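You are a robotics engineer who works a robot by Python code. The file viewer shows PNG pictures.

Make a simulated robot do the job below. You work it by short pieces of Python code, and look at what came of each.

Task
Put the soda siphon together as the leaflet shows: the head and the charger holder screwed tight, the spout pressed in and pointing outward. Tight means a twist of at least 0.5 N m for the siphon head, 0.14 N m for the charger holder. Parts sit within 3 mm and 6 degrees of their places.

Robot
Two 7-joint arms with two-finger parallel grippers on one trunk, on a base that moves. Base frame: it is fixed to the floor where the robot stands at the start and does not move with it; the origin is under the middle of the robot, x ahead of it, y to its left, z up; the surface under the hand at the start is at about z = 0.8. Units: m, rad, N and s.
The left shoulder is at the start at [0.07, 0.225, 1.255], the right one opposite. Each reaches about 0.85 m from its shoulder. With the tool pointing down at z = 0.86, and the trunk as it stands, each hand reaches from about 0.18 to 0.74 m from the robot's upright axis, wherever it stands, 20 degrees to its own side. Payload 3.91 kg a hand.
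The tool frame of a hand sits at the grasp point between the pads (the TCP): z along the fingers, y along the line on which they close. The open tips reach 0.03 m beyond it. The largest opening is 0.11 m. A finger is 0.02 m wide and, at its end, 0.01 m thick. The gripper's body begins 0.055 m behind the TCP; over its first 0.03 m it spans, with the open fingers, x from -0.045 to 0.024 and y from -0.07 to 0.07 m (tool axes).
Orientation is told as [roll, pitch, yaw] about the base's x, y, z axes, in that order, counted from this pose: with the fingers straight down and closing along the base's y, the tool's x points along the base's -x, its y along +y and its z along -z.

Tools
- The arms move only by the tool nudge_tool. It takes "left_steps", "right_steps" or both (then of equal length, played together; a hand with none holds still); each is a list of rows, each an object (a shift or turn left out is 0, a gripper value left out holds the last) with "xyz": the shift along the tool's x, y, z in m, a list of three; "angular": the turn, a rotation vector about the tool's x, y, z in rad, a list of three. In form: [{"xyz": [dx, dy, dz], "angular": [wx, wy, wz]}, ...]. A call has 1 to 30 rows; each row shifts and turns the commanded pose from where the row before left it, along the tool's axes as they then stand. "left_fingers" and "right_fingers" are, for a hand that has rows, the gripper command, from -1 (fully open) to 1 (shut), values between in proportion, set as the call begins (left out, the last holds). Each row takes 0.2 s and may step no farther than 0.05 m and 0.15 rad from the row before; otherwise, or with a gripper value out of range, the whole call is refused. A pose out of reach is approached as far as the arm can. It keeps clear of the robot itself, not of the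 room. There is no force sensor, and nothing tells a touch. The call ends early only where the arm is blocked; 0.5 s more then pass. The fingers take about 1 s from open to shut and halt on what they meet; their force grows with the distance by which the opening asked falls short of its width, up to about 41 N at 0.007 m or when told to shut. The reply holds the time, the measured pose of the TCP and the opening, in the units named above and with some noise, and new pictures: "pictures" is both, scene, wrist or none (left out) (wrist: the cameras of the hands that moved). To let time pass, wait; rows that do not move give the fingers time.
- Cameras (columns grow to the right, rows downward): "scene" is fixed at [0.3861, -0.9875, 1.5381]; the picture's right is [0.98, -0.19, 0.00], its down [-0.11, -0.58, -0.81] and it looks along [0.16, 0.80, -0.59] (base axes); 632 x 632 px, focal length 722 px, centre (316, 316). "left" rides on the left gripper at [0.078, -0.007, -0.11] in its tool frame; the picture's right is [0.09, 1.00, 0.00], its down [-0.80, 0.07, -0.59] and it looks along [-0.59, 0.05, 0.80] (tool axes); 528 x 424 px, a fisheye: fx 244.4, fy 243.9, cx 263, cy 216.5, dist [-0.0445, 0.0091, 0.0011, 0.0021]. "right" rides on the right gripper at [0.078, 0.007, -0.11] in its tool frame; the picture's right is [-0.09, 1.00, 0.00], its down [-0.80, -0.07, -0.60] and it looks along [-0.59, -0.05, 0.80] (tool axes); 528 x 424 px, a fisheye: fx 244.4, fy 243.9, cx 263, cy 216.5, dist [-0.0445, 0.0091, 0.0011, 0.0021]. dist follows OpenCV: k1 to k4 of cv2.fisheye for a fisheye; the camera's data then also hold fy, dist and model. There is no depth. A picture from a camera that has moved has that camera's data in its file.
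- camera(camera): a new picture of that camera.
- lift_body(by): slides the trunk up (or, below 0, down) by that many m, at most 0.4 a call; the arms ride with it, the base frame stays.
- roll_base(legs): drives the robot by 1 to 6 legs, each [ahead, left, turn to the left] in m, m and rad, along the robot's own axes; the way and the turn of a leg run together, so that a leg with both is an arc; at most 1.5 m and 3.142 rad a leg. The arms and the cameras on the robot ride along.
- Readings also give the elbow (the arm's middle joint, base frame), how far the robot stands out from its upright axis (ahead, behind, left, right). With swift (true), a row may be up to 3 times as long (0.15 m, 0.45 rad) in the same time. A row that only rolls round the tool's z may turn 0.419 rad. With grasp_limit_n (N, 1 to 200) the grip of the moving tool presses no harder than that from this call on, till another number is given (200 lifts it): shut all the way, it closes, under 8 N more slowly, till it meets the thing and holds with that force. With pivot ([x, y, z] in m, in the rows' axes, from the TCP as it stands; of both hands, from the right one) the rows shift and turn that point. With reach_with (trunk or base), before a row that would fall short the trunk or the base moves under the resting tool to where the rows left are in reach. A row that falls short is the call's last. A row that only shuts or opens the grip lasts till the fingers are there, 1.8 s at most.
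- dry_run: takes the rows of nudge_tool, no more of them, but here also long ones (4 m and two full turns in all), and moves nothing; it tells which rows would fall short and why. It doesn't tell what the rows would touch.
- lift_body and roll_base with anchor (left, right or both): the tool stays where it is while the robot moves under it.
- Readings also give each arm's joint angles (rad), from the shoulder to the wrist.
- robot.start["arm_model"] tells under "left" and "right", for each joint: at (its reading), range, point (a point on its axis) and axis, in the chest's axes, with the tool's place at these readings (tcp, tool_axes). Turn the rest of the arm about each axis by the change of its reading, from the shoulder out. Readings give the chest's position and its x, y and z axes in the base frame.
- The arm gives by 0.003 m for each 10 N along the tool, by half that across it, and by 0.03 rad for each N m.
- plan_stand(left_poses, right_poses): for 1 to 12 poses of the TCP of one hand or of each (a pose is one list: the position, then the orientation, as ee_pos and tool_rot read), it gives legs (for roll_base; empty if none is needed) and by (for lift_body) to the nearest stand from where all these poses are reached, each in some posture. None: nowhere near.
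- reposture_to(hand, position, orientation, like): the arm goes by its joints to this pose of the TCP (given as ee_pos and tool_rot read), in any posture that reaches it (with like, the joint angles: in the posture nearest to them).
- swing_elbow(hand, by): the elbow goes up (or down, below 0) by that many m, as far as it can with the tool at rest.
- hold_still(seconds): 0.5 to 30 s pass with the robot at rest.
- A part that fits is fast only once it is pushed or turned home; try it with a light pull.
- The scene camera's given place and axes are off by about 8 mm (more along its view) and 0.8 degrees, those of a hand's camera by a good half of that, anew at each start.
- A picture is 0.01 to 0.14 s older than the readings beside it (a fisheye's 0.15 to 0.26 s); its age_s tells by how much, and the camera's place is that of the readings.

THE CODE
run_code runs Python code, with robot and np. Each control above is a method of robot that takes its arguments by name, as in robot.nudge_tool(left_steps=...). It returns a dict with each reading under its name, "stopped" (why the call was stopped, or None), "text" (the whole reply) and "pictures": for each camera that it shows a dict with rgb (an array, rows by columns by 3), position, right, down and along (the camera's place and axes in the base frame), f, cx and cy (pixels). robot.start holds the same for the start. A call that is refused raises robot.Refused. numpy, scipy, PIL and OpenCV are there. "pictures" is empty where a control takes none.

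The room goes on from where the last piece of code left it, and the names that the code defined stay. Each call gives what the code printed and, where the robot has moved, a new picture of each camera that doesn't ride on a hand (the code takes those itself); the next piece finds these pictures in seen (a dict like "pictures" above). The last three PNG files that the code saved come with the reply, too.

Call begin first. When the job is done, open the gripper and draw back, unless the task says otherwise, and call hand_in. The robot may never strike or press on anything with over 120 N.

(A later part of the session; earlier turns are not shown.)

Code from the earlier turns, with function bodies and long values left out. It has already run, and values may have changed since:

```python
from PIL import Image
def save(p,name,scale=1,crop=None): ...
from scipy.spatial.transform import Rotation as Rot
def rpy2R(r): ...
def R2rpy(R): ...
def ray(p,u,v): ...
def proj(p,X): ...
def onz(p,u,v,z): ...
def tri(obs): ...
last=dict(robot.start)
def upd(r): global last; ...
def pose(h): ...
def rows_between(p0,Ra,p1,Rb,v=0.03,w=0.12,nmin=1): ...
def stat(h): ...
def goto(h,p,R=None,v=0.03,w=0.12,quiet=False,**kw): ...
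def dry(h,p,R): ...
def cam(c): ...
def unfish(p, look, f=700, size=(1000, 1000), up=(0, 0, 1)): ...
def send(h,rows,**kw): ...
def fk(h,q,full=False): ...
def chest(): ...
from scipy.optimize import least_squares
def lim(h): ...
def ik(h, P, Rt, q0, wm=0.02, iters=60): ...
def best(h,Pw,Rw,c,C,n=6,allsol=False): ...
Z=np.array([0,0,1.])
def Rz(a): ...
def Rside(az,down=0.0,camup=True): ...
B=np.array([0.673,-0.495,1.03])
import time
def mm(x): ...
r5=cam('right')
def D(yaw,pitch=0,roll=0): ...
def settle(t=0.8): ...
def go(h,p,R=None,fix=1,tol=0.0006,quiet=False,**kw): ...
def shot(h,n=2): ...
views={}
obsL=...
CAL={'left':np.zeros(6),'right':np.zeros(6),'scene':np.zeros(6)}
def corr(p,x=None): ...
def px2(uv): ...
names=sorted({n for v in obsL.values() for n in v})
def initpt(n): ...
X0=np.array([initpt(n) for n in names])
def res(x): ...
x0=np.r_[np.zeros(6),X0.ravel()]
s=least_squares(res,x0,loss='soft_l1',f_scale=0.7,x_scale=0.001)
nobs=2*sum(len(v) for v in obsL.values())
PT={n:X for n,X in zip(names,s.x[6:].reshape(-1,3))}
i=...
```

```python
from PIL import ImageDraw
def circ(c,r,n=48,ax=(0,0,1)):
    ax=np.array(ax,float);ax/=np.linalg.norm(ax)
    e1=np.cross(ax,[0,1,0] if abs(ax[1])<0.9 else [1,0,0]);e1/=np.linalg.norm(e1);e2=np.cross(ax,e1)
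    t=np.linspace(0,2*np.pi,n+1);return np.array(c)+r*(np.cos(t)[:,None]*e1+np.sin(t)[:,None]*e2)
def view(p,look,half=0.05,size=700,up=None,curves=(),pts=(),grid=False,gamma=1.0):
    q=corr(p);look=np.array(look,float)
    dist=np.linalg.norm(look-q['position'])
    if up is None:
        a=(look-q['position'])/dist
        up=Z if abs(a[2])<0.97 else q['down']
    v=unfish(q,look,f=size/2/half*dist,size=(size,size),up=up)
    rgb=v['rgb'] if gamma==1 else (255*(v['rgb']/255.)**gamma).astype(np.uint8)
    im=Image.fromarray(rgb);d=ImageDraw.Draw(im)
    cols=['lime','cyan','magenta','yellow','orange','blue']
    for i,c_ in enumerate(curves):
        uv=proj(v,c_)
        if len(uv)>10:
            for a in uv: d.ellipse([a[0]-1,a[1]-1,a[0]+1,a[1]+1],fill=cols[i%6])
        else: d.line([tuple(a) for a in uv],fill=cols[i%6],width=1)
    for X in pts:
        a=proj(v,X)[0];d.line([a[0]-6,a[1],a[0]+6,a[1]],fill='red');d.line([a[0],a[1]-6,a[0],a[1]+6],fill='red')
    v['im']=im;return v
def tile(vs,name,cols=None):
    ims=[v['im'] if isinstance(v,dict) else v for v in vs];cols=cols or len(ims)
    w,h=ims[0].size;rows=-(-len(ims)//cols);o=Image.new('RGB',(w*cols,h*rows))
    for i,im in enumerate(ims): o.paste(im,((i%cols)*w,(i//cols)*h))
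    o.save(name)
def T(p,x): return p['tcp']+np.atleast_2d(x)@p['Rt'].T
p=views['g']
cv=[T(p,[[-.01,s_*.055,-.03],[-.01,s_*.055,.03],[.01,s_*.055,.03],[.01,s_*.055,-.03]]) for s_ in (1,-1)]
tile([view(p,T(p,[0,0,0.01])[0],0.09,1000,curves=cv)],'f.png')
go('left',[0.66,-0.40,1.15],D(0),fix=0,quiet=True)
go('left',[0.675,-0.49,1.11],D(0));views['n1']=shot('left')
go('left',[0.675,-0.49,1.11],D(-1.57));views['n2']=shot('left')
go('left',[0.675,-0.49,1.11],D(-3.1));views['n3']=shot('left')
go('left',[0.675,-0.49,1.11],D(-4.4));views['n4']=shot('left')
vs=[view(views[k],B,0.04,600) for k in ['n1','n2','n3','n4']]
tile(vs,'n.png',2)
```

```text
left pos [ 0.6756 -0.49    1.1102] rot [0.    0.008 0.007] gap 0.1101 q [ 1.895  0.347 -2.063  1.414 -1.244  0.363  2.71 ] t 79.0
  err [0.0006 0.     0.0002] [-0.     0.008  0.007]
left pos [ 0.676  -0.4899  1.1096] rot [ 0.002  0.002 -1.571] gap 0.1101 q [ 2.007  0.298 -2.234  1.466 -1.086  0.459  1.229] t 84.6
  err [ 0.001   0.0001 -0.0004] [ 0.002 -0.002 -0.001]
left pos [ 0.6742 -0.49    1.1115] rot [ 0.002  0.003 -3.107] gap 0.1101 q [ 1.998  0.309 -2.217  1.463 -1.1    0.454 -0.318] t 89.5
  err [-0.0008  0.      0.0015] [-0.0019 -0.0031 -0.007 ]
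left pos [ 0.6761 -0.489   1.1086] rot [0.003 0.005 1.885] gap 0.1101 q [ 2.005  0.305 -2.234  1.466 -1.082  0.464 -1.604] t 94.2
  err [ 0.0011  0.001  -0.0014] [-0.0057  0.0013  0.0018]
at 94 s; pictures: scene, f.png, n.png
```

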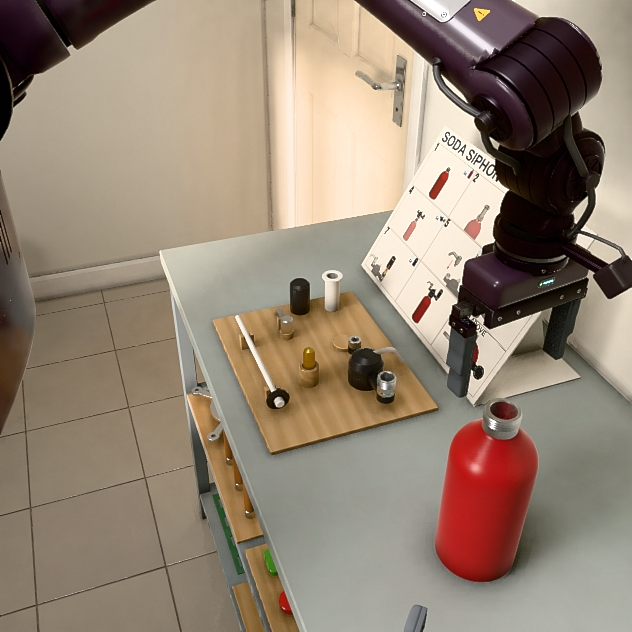

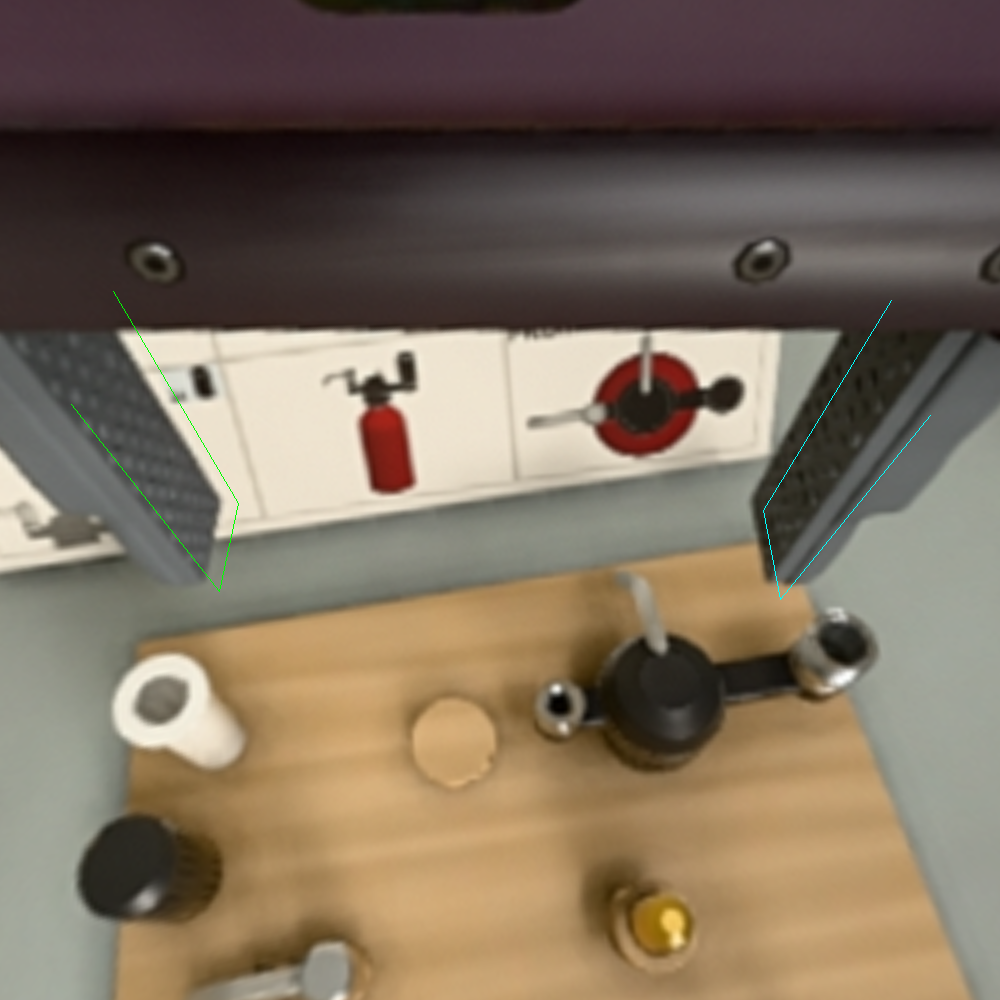

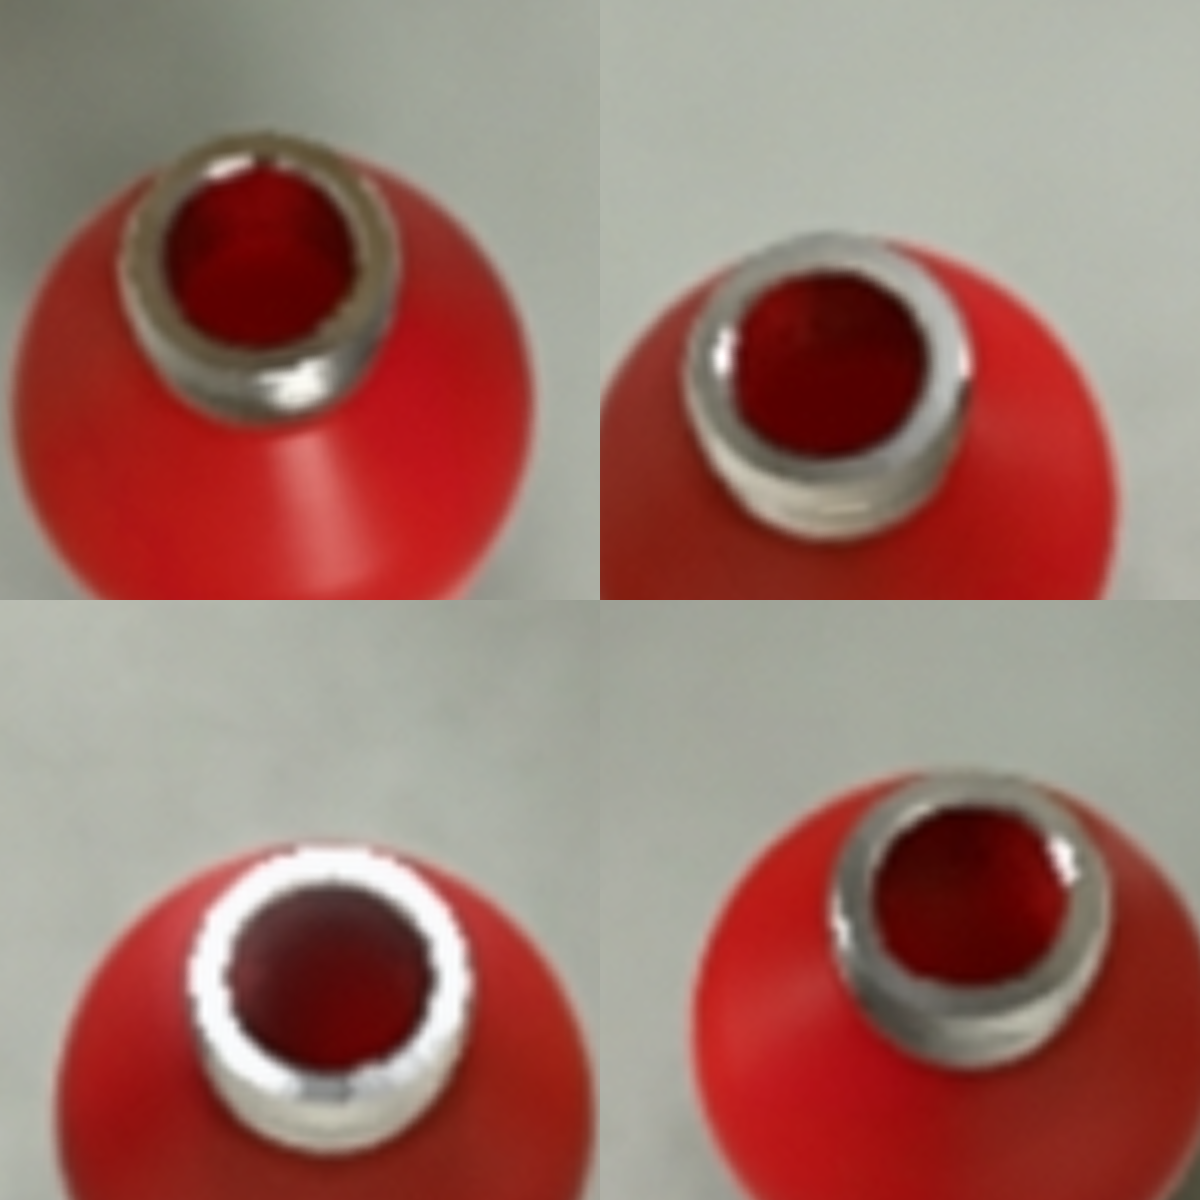

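```python
def v2raw(v,p,u,w):
    o,d=ray(v,u,w);return proj(corr(p),o+d*0.2)[0]
OB=[]  # (view, name, raw uv, weight)
for k,v in obsL.items():
    for n,uv in v.items(): OB.append((views[k],n,px2(uv),1.0))
for k,v,uv in zip(['n1','n2','n3','n4'],vs,[(260,255),(229,364),(331,376),(371,296)]):
    OB.append((views[k],'neck',v2raw(v,views[k],*uv),2.0))
PT['neck']=B.copy()
save(views['n2'],'z1.png',8,(140,145,200,205));save(views['n2'],'z2.png',8,(320,160,380,220))
im=Image.new('RGB',(960,960))
for i,(pp,cr) in enumerate([(views['n2'],(140,145,200,205)),(views['n2'],(320,160,380,220)),(r5,(150,165,210,225)),(r5,(335,155,395,215))]):
    im.paste(Image.fromarray(pp['rgb']).crop(cr).resize((480,480),Image.BICUBIC),((i%2)*480,(i//2)*480))
im.save('z.png')
import os;os.remove('z1.png');os.remove('z2.png')
im=Image.new('RGB',(1280,640))
for j,(pp,cs) in enumerate([(views['n3'],[(108,249),(168,258),(344,268),(400,268)]),(r5,[(125,281),(180,284),(355,275),(415,266)])]):
  for i,c_ in enumerate(cs):
    im.paste(Image.fromarray(pp['rgb']).crop((c_[0]-10,c_[1]-10,c_[0]+10,c_[1]+10)).resize((320,320),Image.BICUBIC).point(lambda x:min(255,x*2)),(i*320,j*320))
im.save('z3.png')
```

```text
at 94 s; pictures: z.png, z3.png
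```

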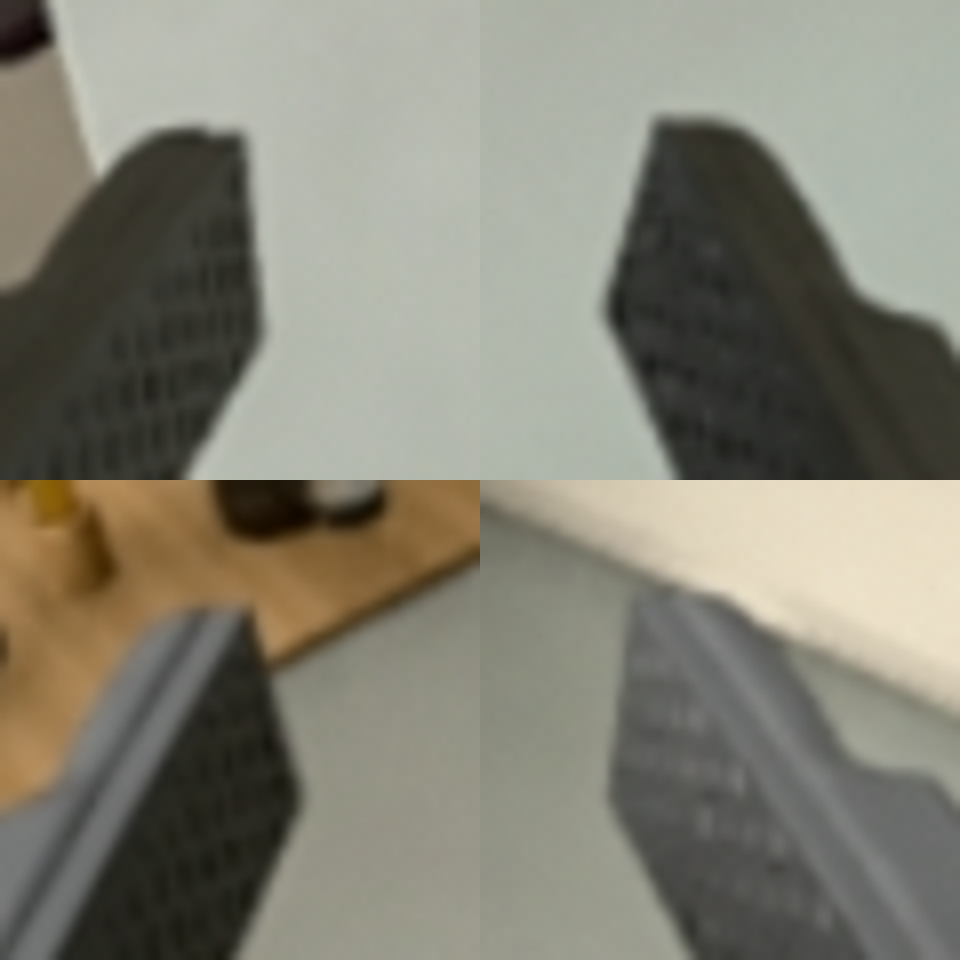

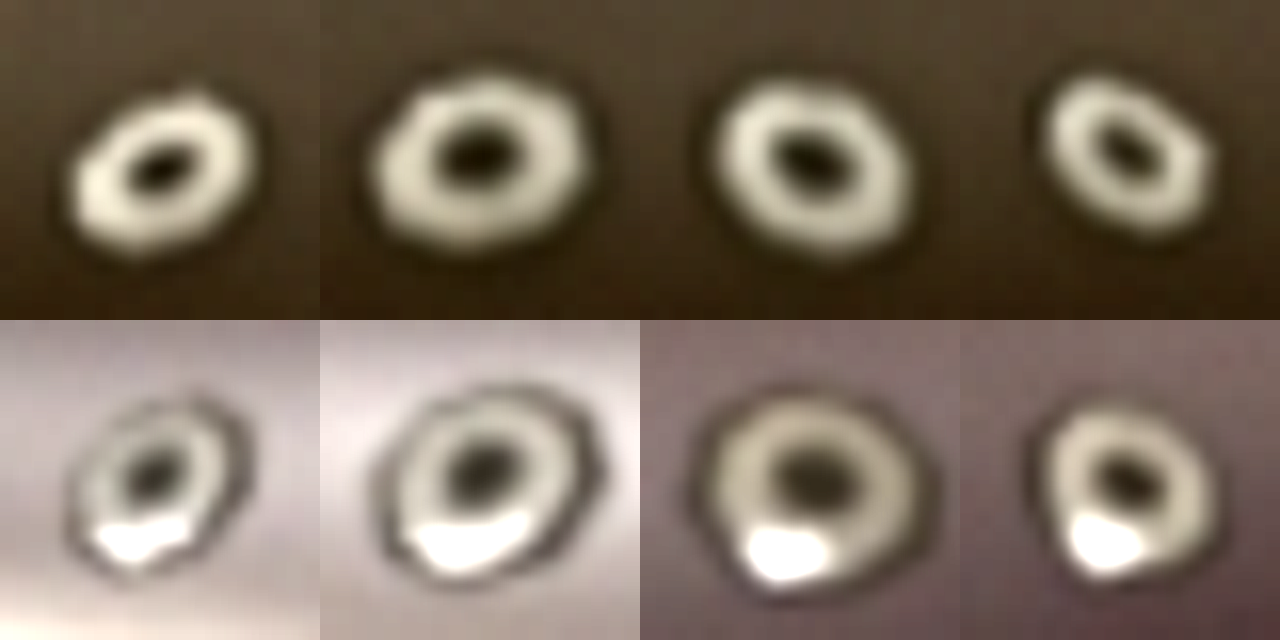

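```python
go('left',[0.66,-0.35,1.15],D(0),fix=0)
views['r1']=shot('right')
go('right',[0.60,-0.62,1.06],Rside(1.0,0.1));views['r2']=shot('right')
go('right',[0.53,-0.52,1.06],Rside(0.9,0.3));views['r3']=shot('right')
for k in ['r1','r2','r3']: save(views[k],k+'.png',2)
views['s']=shot('scene',3)
```

```text
NOTE ['left hand out of reach, approached as far as the arm can: row 13 (row 13: joint 3, 7 at its end (1 is at the shoulder); short by 0.01 m and 0.122 rad)']
left pos [ 0.6636 -0.3901  1.1382] rot [ 0.002 -0.007  0.498] gap 0.1101 q [ 2.285  0.445 -2.546  1.681 -0.894  0.557 -3.014] t 97.9
  err [ 0.0036 -0.0401 -0.0118] [ 0.0037 -0.0064  0.498 ]
right pos [ 0.6004 -0.6209  1.0594] rot [-0.031  1.475 -2.179] gap 0.1099 q [ 0.325  0.838 -0.922  1.84  -0.134  0.248 -2.433] t 102.1
  err [ 0.0004 -0.0009 -0.0006] [ 0.0052  0.0002 -0.0066]
right pos [ 0.5296 -0.5206  1.0597] rot [-0.003  1.266 -2.252] gap 0.1099 q [ 0.253  0.682 -1.063  2.087 -0.045 -0.34  -2.573] t 105.6
  err [-0.0004 -0.0006 -0.0003] [-0.0032  0.0037 -0.0075]
at 106 s; pictures: scene, r1.png, r2.png, r3.png
```

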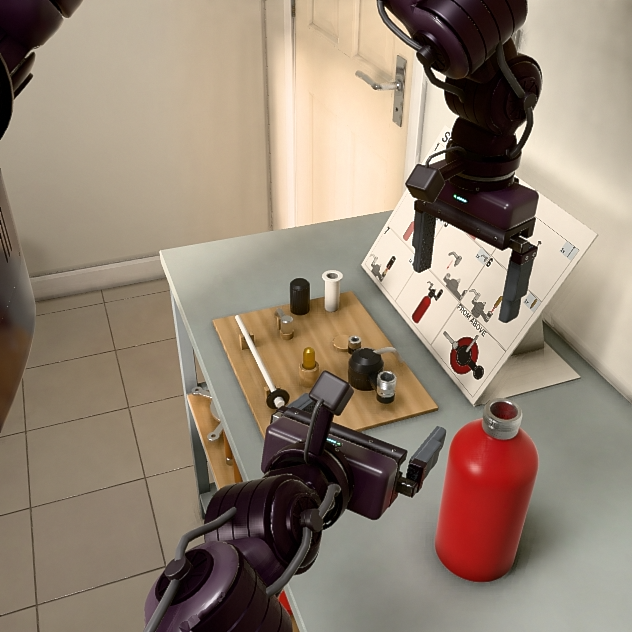

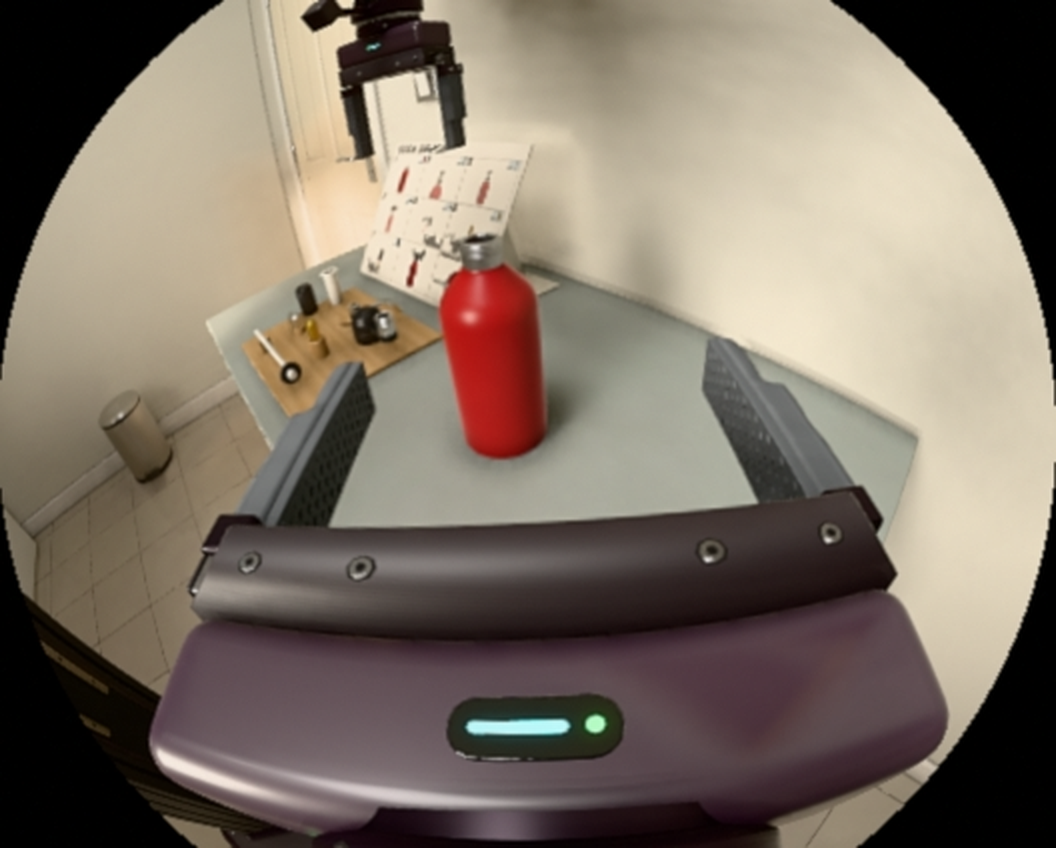

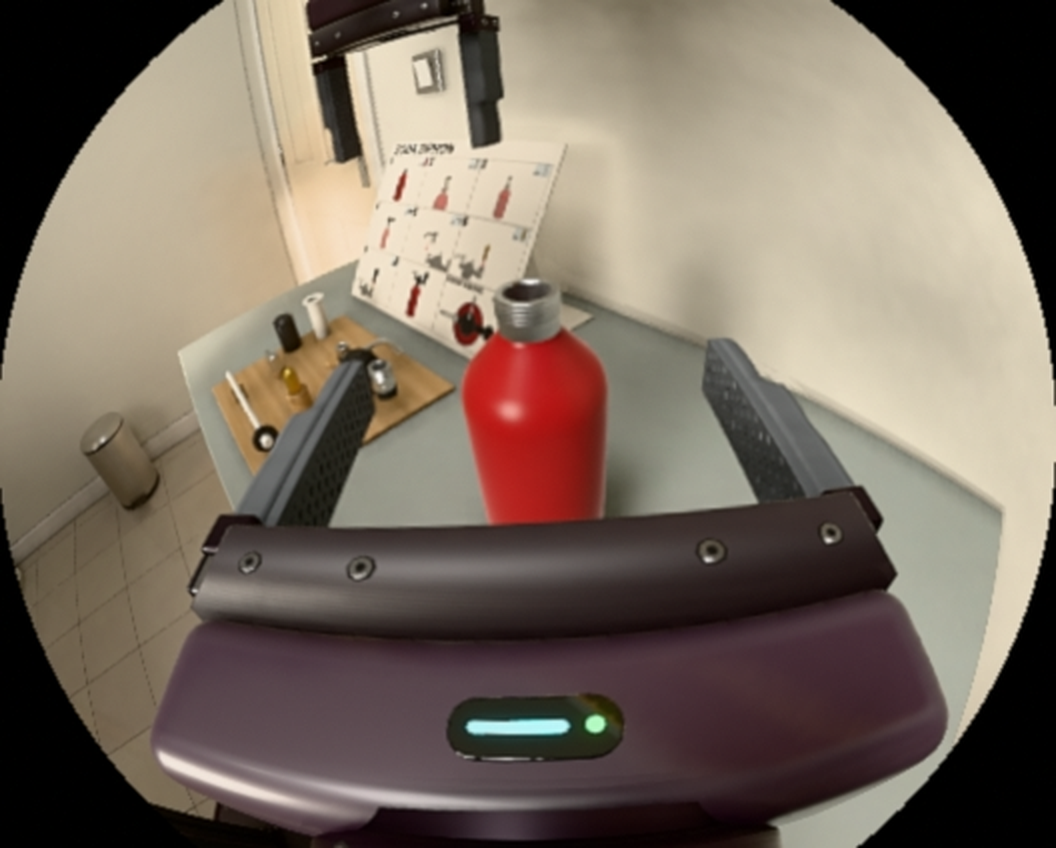

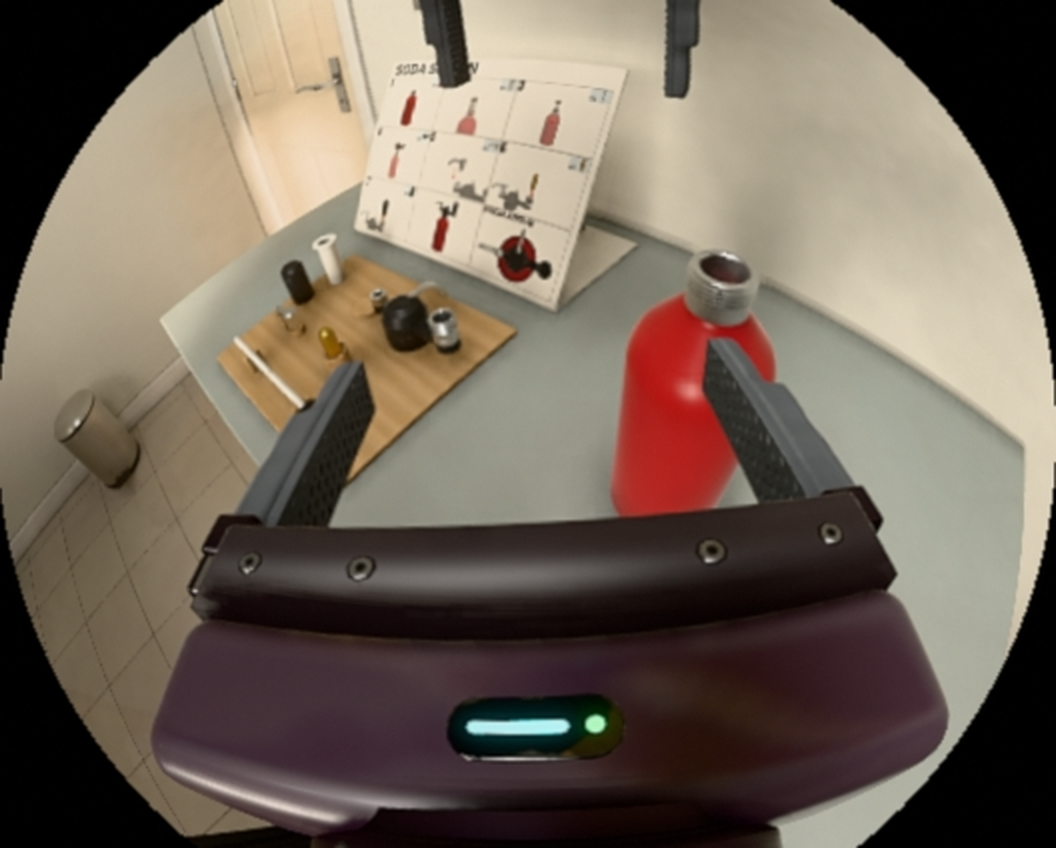

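```python
def plan_rows(h,p,R,v=0.03,w=0.12,p0=None,Ra=None):
    if p0 is None: p0,Ra=pose(h)
    Q=Ra.T@R;zt=Q[:,2];ax=np.cross([0,0,1.],zt);s_=np.linalg.norm(ax)
    sw=ax/max(s_,1e-12)*np.arctan2(s_,zt[2]);Tw=Rot.from_rotvec(sw).as_matrix().T@Q
    tw=np.arctan2(Tw[1,0],Tw[0,0]);sg=-1 if h=='left' else 1
    q7=last[h+'_joint angles'][6]
    if abs(q7+sg*tw)>3.1 and abs(tw)>0.5:
        alt=tw-np.sign(tw)*2*np.pi
        if abs(q7+sg*alt)<abs(q7+sg*tw): tw=alt
    n=max(1,int(np.ceil(np.linalg.norm(p-p0)/v-1e-9)),int(np.ceil(np.hypot(np.linalg.norm(sw),tw)/w-1e-9)))
    rows=[];Rc=Ra
    for i in range(1,n+1):
        Rn=Ra@Rot.from_rotvec(sw*i/n).as_matrix()@Rz(tw*i/n)
        rows.append({'xyz':(Rc.T@(p-p0)/n).tolist(),'angular':Rot.from_matrix(Rc.T@Rn).as_rotvec().tolist()});Rc=Rn
    return rows
def goto(h,p,R=None,v=0.03,w=0.12,quiet=False,**kw):
    if R is None: R=pose(h)[1]
    r=send(h,plan_rows(h,np.array(p,float),R,v,w),**kw)
    if not quiet:
        stat(h); p1,R1=pose(h); print('  err',p1-p,Rot.from_matrix(R1@R.T).as_rotvec())
    return r
obsR={'r2':dict(neck=(528,293),BR=(455,387),FL=(212,388),lbl=(352,293),sleeve=(313,299),tip=(228,372),tc=(178,354),ltr=(567,144),tbr=(1003,512)),
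'r3':dict(neck=(724,268),BR=(517,332),FL=(217,358),lbl=(354,230),lbr=(555,310),sleeve=(324,242),tip=(237,339),tc=(161,320),ltr=(627,69),ssock=(378,294),csock=(441,315),tbr=(1024,445)),
'r1':dict(neck=(481,241),lbl=(360,272),sleeve=(329,272),tc=(206,322),ltr=(533,145),FL=(241,346),tbr=(918,437))}
obsS=dict(neck=(503,410),BR=(438,407.5),FL=(213,318.5),FR=(271,451),lbl=(361.5,265.5),lbr=(474,405),sleeve=(332.3,275.5),tip=(237,316),tc=(160,251),ltr=(597,234),ssock=(354.5,339.5),csock=(387,376.5),spout=(287,319),head=(365.7,353))
for k,v in obsR.items():
    for n,uv in v.items(): OB.append((views[k],n,px2(uv),2.0 if n=='neck' else 0.7))
for n,uv in obsS.items(): OB.append((views['s'],n,np.array(uv)-0.5,0.7))
PT['tc']=np.array([0.315,0.283,0.8]);PT['ltr']=np.array([0.91,-0.24,1.07]);PT['tbr']=np.array([1.0,-0.83,0.8])
scr={'left':[(107.7,249.0),(167.5,257.3),(344.25,267.6),(400.0,267.1)],'right':[(124.1,280.25),(179.7,283.1),(355.6,274.6),(415.1,265.7)]}
fin={'left':[(170.1,161.0),(172.5,186.75),(341.4,174.25),(335,198.6)],'right':[(180.75,180.1),(187.4,204.9),(353.5,168),(350.5,194.25)]}
ref={'left':views['n3'],'right':views['r2']}
def fitall():
    names=sorted({o[1] for o in OB});X0=np.array([PT[n] for n in names])
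    vl=[];[vl.append(o[0]) for o in OB if not any(o[0] is x for x in vl)]
    vi=[[i for i,x in enumerate(vl) if x is o[0]][0] for o in OB];ni=[names.index(o[1]) for o in OB]
    g0=np.array([0.02,0.05,0.022,-0.06,0.01,0.055,0.03]);gs=np.array([0.01,0.02,0.02,0.01,0.001,0.0005,0.001])
    ci={'left':0,'right':6,'scene':12};nv=len(vl);nn=len(names)
    def res(x):
        g=x[18:25];X=x[25:25+3*nn].reshape(-1,3);E=x[25+3*nn:].reshape(-1,6)
        ps=[corr(p,x[ci[p['hand']]:ci[p['hand']]+6]+E[i]) for i,p in enumerate(vl)]
        out=[(proj(ps[a],X[b])[0]-o[2])*o[3] for o,a,b in zip(OB,vi,ni)]
        for h in ['left','right']:
            p=corr(ref[h],x[ci[h]:ci[h]+6])
            S_=[[g[0],-g[1],g[3]],[g[0],-g[2],g[3]],[g[0],g[2],g[3]],[g[0],g[1],g[3]]]
            F_=[[g[4],-g[5],g[6]],[-g[4],-g[5],g[6]],[g[4],g[5],g[6]],[-g[4],g[5],g[6]]]
            out.append(((proj(p,T(ref[h],S_))-scr[h])*2).ravel());out.append(((proj(p,T(ref[h],F_))-fin[h])*1.5).ravel())
        sg=np.r_[[.004]*3,[.008]*3,[.004]*3,[.008]*3,[.008]*3,[.014]*3]
        out+=[x[:18]/sg*0.5,(g-g0)/gs*0.5,(X-X0).ravel()/0.1*0.5,(E/np.r_[[.0005]*3,[.002]*3]*0.5).ravel()]
        return np.concatenate(out)
    x0=np.r_[np.zeros(18),g0,X0.ravel(),np.zeros(6*nv)]
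    s=least_squares(res,x0,loss='soft_l1',f_scale=0.7,x_scale=0.001,max_nfev=25)
    n=2*len(OB);print('rms',np.sqrt(np.mean(s.fun[:n]**2)));print('self',s.fun[n:n+32].round(1))
    for h in ci: CAL[h]=s.x[ci[h]:ci[h]+6].copy();print(h,CAL[h])
    print('geom',s.x[18:25]);print('E',s.x[25+3*nn:].reshape(-1,6))
    for nm,X in zip(names,s.x[25:25+3*nn].reshape(-1,3)): PT[nm]=X;print(nm,X)
    print([(o[1],vi[i],s.fun[2*i:2*i+2].round(1)) for i,o in enumerate(OB) if np.abs(s.fun[2*i:2*i+2]).max()>1.0])
t0=time.time();fitall();print(time.time()-t0)
```

```text
rms 1.9081586838505884
self [-0.1  0.1 -0.2 -0.2 -0.3  0.5 -0.4  0.   1.  -0.   1.1  0.2  1.3 -0.2  0.5  0.2  0.1  1.4 -0.1  0.5 -0.2 -1.7  0.3 -2.6 -0.4  0.9  0.2  0.4 -0.3
  0.2 -0.1 -0.6]
left [0.0037 0.0048 0.0033 0.0007 0.008  0.0004]
right [-0.0044 -0.0013  0.003  -0.0028  0.0002 -0.0027]
scene [ 0.0011 -0.0004 -0.001  -0.     -0.0007 -0.0015]
geom [ 0.0223  0.0482  0.0265 -0.0615  0.0099  0.0568  0.0326]
E [[ 0.0008  0.0001 -0.0004  0.0002  0.001  -0.0004]
 [ 0.0007 -0.0006 -0.0005  0.0008  0.0012 -0.0004]
 [-0.0005 -0.0006  0.0001  0.0003 -0.0001 -0.0006]
 [ 0.0013 -0.0002 -0.0002  0.0003  0.0012  0.0002]
 [ 0.0006 -0.0001  0.0011 -0.0001  0.0007 -0.0002]
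 [-0.0002 -0.0004  0.0003  0.0003  0.0005 -0.0006]
 [ 0.0011 -0.0001 -0.      0.0004  0.0005  0.0001]
 [-0.0003  0.001   0.0001 -0.0007 -0.0004 -0.0001]
 [ 0.0004  0.0002  0.     -0.0003  0.0005  0.0001]
 [ 0.0006 -0.0006 -0.0001  0.0005  0.0005  0.0002]
 [-0.0002  0.0005  0.0002 -0.001   0.0002  0.0001]
 [ 0.0007  0.0002 -0.     -0.0008  0.0012  0.0004]
 [ 0.     -0.0001  0.      0.0001  0.0003  0.0003]
 [ 0.0002 -0.     -0.0002 -0.     -0.0006 -0.0013]]
BL [0.6562 0.0756 0.8069]
BR [ 0.7145 -0.2499  0.8048]
FL [0.4006 0.0281 0.8087]
FR [ 0.4605 -0.2943  0.8105]
csock [ 0.6345 -0.2395  0.8674]
disc [ 0.6085 -0.0811  0.812 ]
head [ 0.6216 -0.1712  0.8569]
holder [0.5531 0.031  0.8636]
lbl [0.6964 0.1653 0.8008]
lbr [ 0.7698 -0.2536  0.8018]
ltr [ 0.9084 -0.2386  1.0683]
neck [ 0.6815 -0.4893  1.0256]
sleeve [0.6094 0.0264 0.8739]
spout [ 0.5199 -0.0406  0.8415]
ssock [ 0.6142 -0.1263  0.8518]
tbr [ 1.0026 -0.8302  0.8035]
tc [0.3156 0.2838 0.8016]
tip [ 0.4414 -0.0041  0.8346]
[('head', 0, array([-0.6,  1.4])), ('csock', 3, array([-1.4, -0.6])), ('neck', 8, array([ 0.1, -1.5])), ('ltr', 10, array([ 0.2, -1.2])), ('tbr', 10, array([-5.8, 15.5])), ('ltr', 11, array([ 1.3, -0.8])), ('tbr', 11, array([-2.6, 14.8])), ('ltr', 12, array([-0., -1.])), ('tbr', 12, array([-8.3, 10.2])), ('neck', 13, array([ 1.4, -0. ])), ('FR', 13, array([ 1.1, -1.1]))]
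14.583569526672363
at 106 s; pictures: none, as the robot has not moved
```

```python
OB=[o for o in OB if o[1]!='tbr']
fitall()
```

```text
rms 0.34673773174208994
self [-0.1  0.1  0.1 -0.2  0.1  0.4 -0.3 -0.2  0.1 -0.1  0.2  0.2  0.5 -0.2 -0.2  0.2 -0.2  0.5  0.1  0.2 -0.1 -0.4 -0.1 -0.6  0.1  0.   0.3 -0.4  0.1
  1.   0.1  0.1]
left [0.0037 0.0054 0.0035 0.002  0.0104 0.0005]
right [-0.005  -0.0003  0.003   0.0006  0.0034 -0.0087]
scene [ 0.0075  0.0013 -0.0008  0.0019 -0.0063 -0.0077]
geom [ 0.0255  0.0448  0.0246 -0.065   0.0098  0.0566  0.0318]
E [[ 0.0003  0.0002 -0.0003  0.0004  0.0004  0.0008]
 [ 0.0002 -0.0002 -0.0003  0.0006  0.0014 -0.0001]
 [-0.0004 -0.0005  0.0001  0.0011 -0.0017 -0.0009]
 [ 0.0003 -0.0001 -0.0002  0.0004  0.0016  0.0008]
 [ 0.0004  0.0001  0.0008 -0.0007  0.0001  0.0005]
 [-0.0005 -0.      0.0002 -0.0015 -0.0012 -0.0014]
 [ 0.0007 -0.0001 -0.      0.0003  0.0017  0.0004]
 [-0.0005  0.0003  0.0001 -0.0012 -0.0013 -0.0004]
 [-0.0002 -0.0003 -0.0001  0.0008 -0.0005 -0.0001]
 [-0.0001 -0.0002 -0.0001  0.0007 -0.0004 -0.0001]
 [-0.0002 -0.     -0.      0.0001 -0.0005  0.0001]
 [ 0.0004  0.0001 -0.0002  0.0003  0.001   0.0018]
 [-0.     -0.0002 -0.      0.0017  0.0006  0.0005]
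 [ 0.0001  0.     -0.      0.0003 -0.0008 -0.0008]]
BL [0.6559 0.0747 0.8083]
BR [ 0.7144 -0.2496  0.8062]
FL [0.4014 0.0272 0.8096]
FR [ 0.4601 -0.295   0.8089]
csock [ 0.6345 -0.2389  0.8691]
disc [ 0.6083 -0.0814  0.8138]
head [ 0.6214 -0.1709  0.8588]
holder [0.5532 0.0298 0.8656]
lbl [0.6955 0.1632 0.8034]
lbr [ 0.7683 -0.2528  0.8047]
ltr [ 0.9139 -0.228   1.066 ]
neck [ 0.6815 -0.4889  1.0266]
sleeve [0.6091 0.0255 0.8754]
spout [ 0.5202 -0.0411  0.8429]
ssock [ 0.6141 -0.1264  0.8533]
tc [0.314  0.2862 0.802 ]
tip [ 0.4417 -0.0043  0.8351]
[('head', 0, array([-0.7,  1.7])), ('csock', 3, array([-1.3, -0.6]))]
at 106 s; pictures: none, as the robot has not moved
```

```python
S_=PT['sleeve'];N=PT['neck']
cv=[circ(S_,0.0165),circ(S_,0.009),circ([S_[0],S_[1],0.808],0.012)]
vs=[view(views[k],S_-[0,0,0.02],0.05,500,curves=cv) for k in ['a','b','e','f','d','s']]
tile(vs,'a.png',3)
cv=[circ(N,0.0185),circ(N,0.013),circ([N[0],N[1],0.96],0.047),circ([N[0],N[1],0.81],0.047)]
vs=[view(views[k],N,0.04,500,curves=cv) for k in ['n1','n3','r2']]+[view(views[k],N-[0,0,0.11],0.14,500,curves=cv) for k in ['r1','r3','s']]
tile(vs,'b.png',3)
G=np.array([0.481,-0.235,0.835])
vs=[view(views[k],G,0.04,500,pts=[G]) for k in ['a','b','c','d','f','s']]
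tile(vs,'c.png',3)
```

```text
at 106 s; pictures: a.png, b.png, c.png
```

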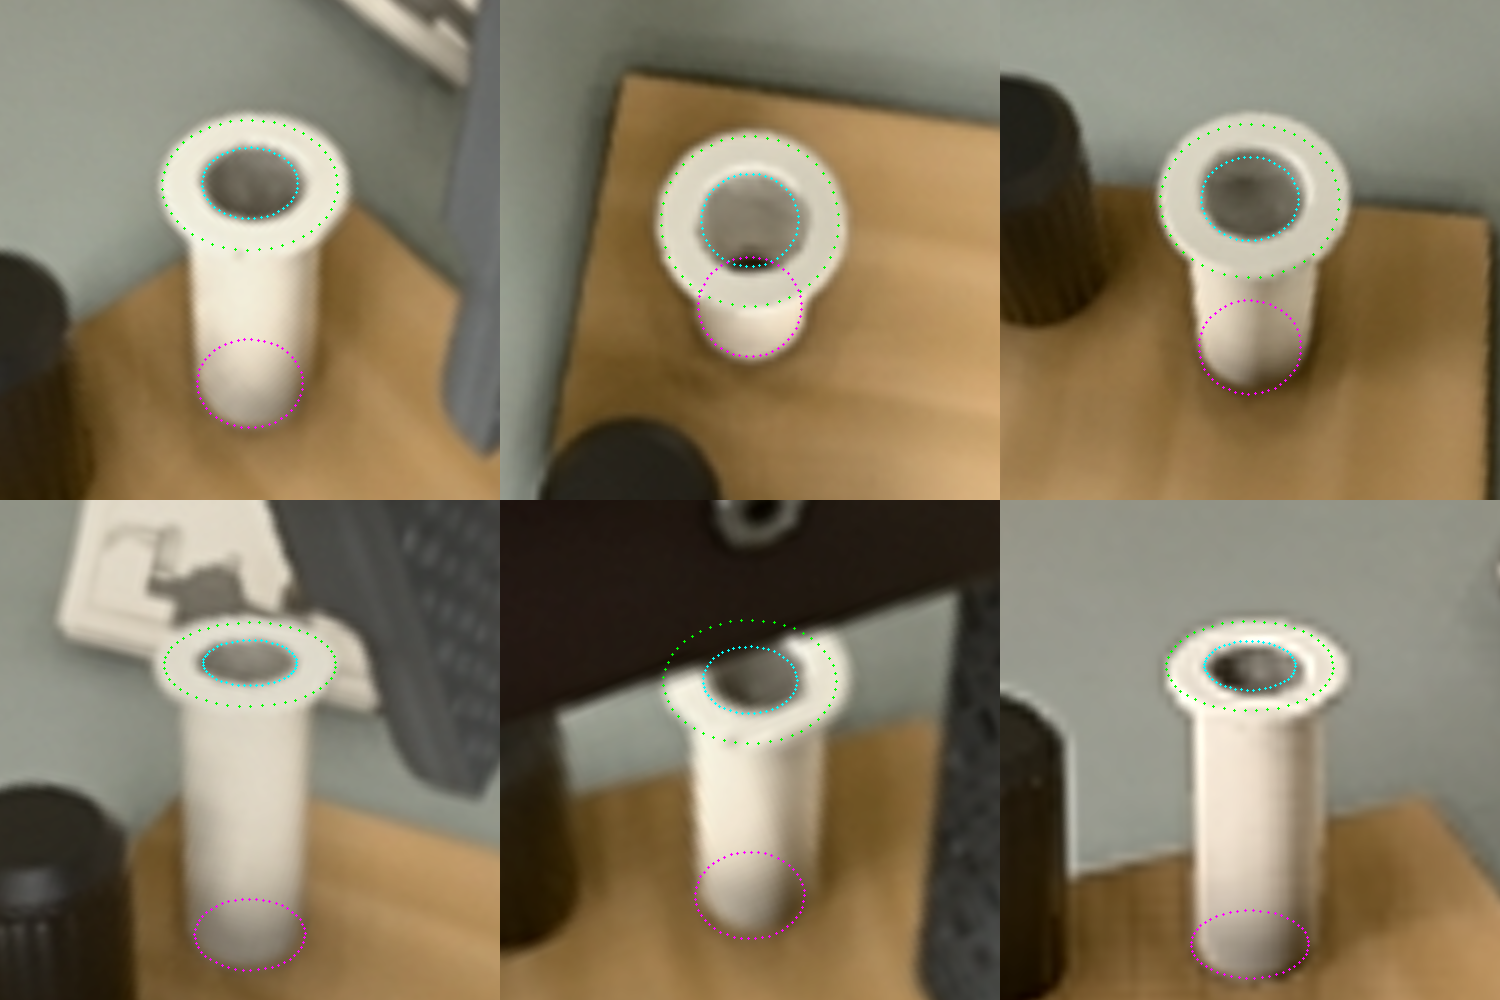

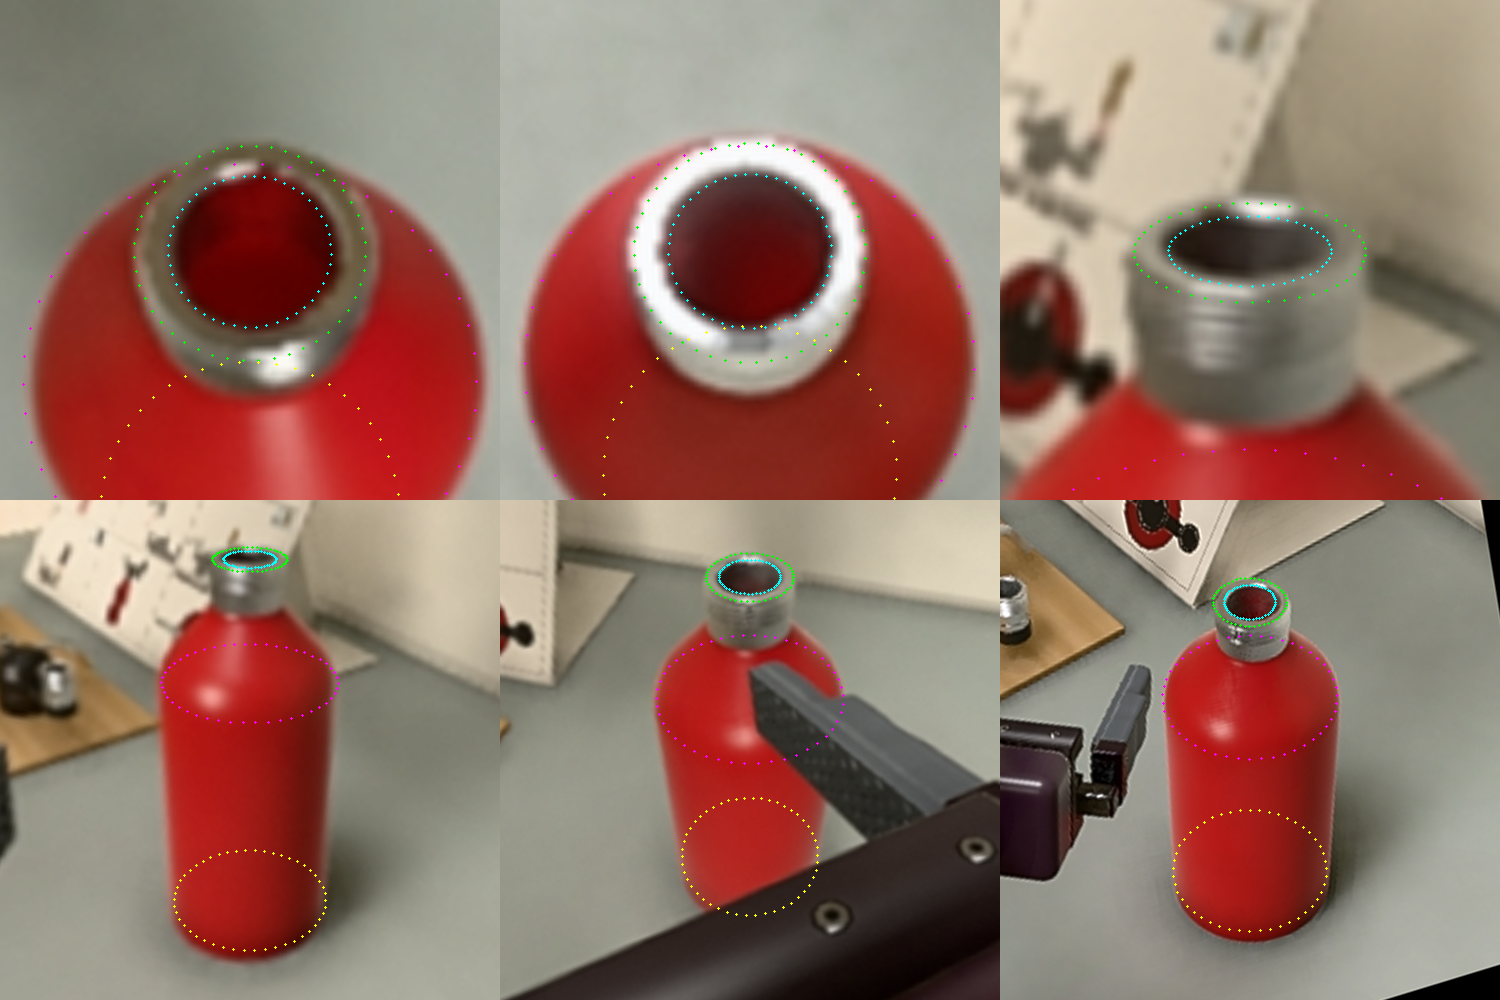

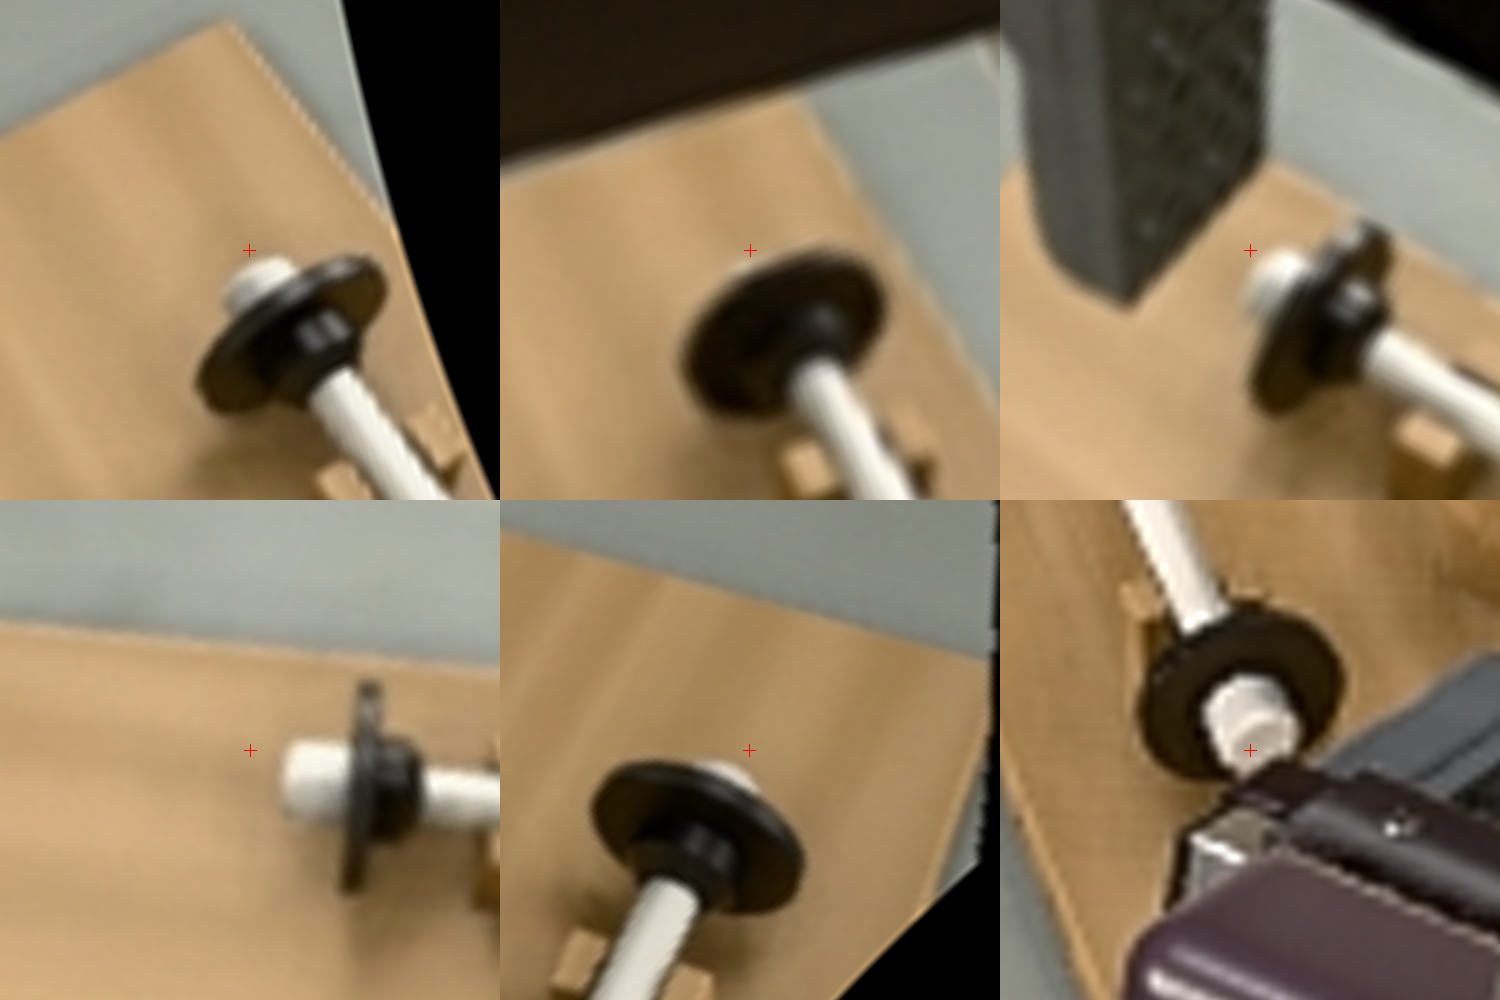

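```python
def fcmd(g): return float(np.clip(1-2*g/0.11,-1,1))
def grip(h,g=None,lim=None,n=1):
    kw={h+'_fingers':1.0 if g is None else fcmd(g)}
    if lim is not None: kw['grasp_limit_n']=lim
    send(h,[{'xyz':[0,0,0]}]*n,**kw);settle(0.6);print('gap',last[h+'_finger_gap'])
go('right',[0.545,-0.60,1.06],Rside(0.95,0.15),fix=0,quiet=True)
go('right',[0.605,-0.61,1.04],Rside(1.0,0.1))
goto('left',[0.62,-0.25,1.12],D(-2.0),w=0.14)
goto('left',[0.61,-0.1,1.02],D(0.1),w=0.14,left_fingers=fcmd(0.06))
S_=PT['sleeve']
go('left',[S_[0],S_[1],0.93],D(0.1))
p=shot('left');views['sl1']=p
tile([view(p,S_,0.05,700,curves=[circ(S_,0.0177),circ(S_,0.0095)],pts=[T(p,[0,0,0.03])[0]]),view(shot('scene'),S_,0.08,700,pts=[S_])],'a.png')
```

```text
right pos [ 0.6046 -0.6101  1.0426] rot [ 0.042  1.469 -2.096] gap 0.1099 q [ 0.351  0.789 -0.969  1.772 -0.127  0.265 -2.468] t 110.4
  err [-0.0004 -0.0001  0.0026] [-0.0037 -0.0027  0.0038]
left pos [ 0.622  -0.2498  1.118 ] rot [ 0.002 -0.001 -1.997] gap 0.1101 q [ 2.028  1.061 -2.119  1.733 -1.389  0.19   0.29 ] t 117.0
  err [ 0.002   0.0002 -0.002 ] [-0.0017 -0.0014  0.003 ]
left pos [ 0.6089 -0.1009  1.0208] rot [-0.002  0.002  0.102] gap 0.0601 q [ 1.805  1.265 -2.135  1.449 -1.237  0.11   1.939] t 120.7
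  err [-0.0011 -0.0009  0.0008] [-0.0022  0.0018  0.002 ]
left pos [0.6081 0.0268 0.9289] rot [0.    0.002 0.1  ] gap 0.0601 q [ 1.452  1.105 -2.185  0.857 -0.951  0.401  1.656] t 124.3
  err [-0.001   0.0013 -0.0011] [-0.0002  0.002   0.    ]
at 124 s; pictures: scene, a.png
```

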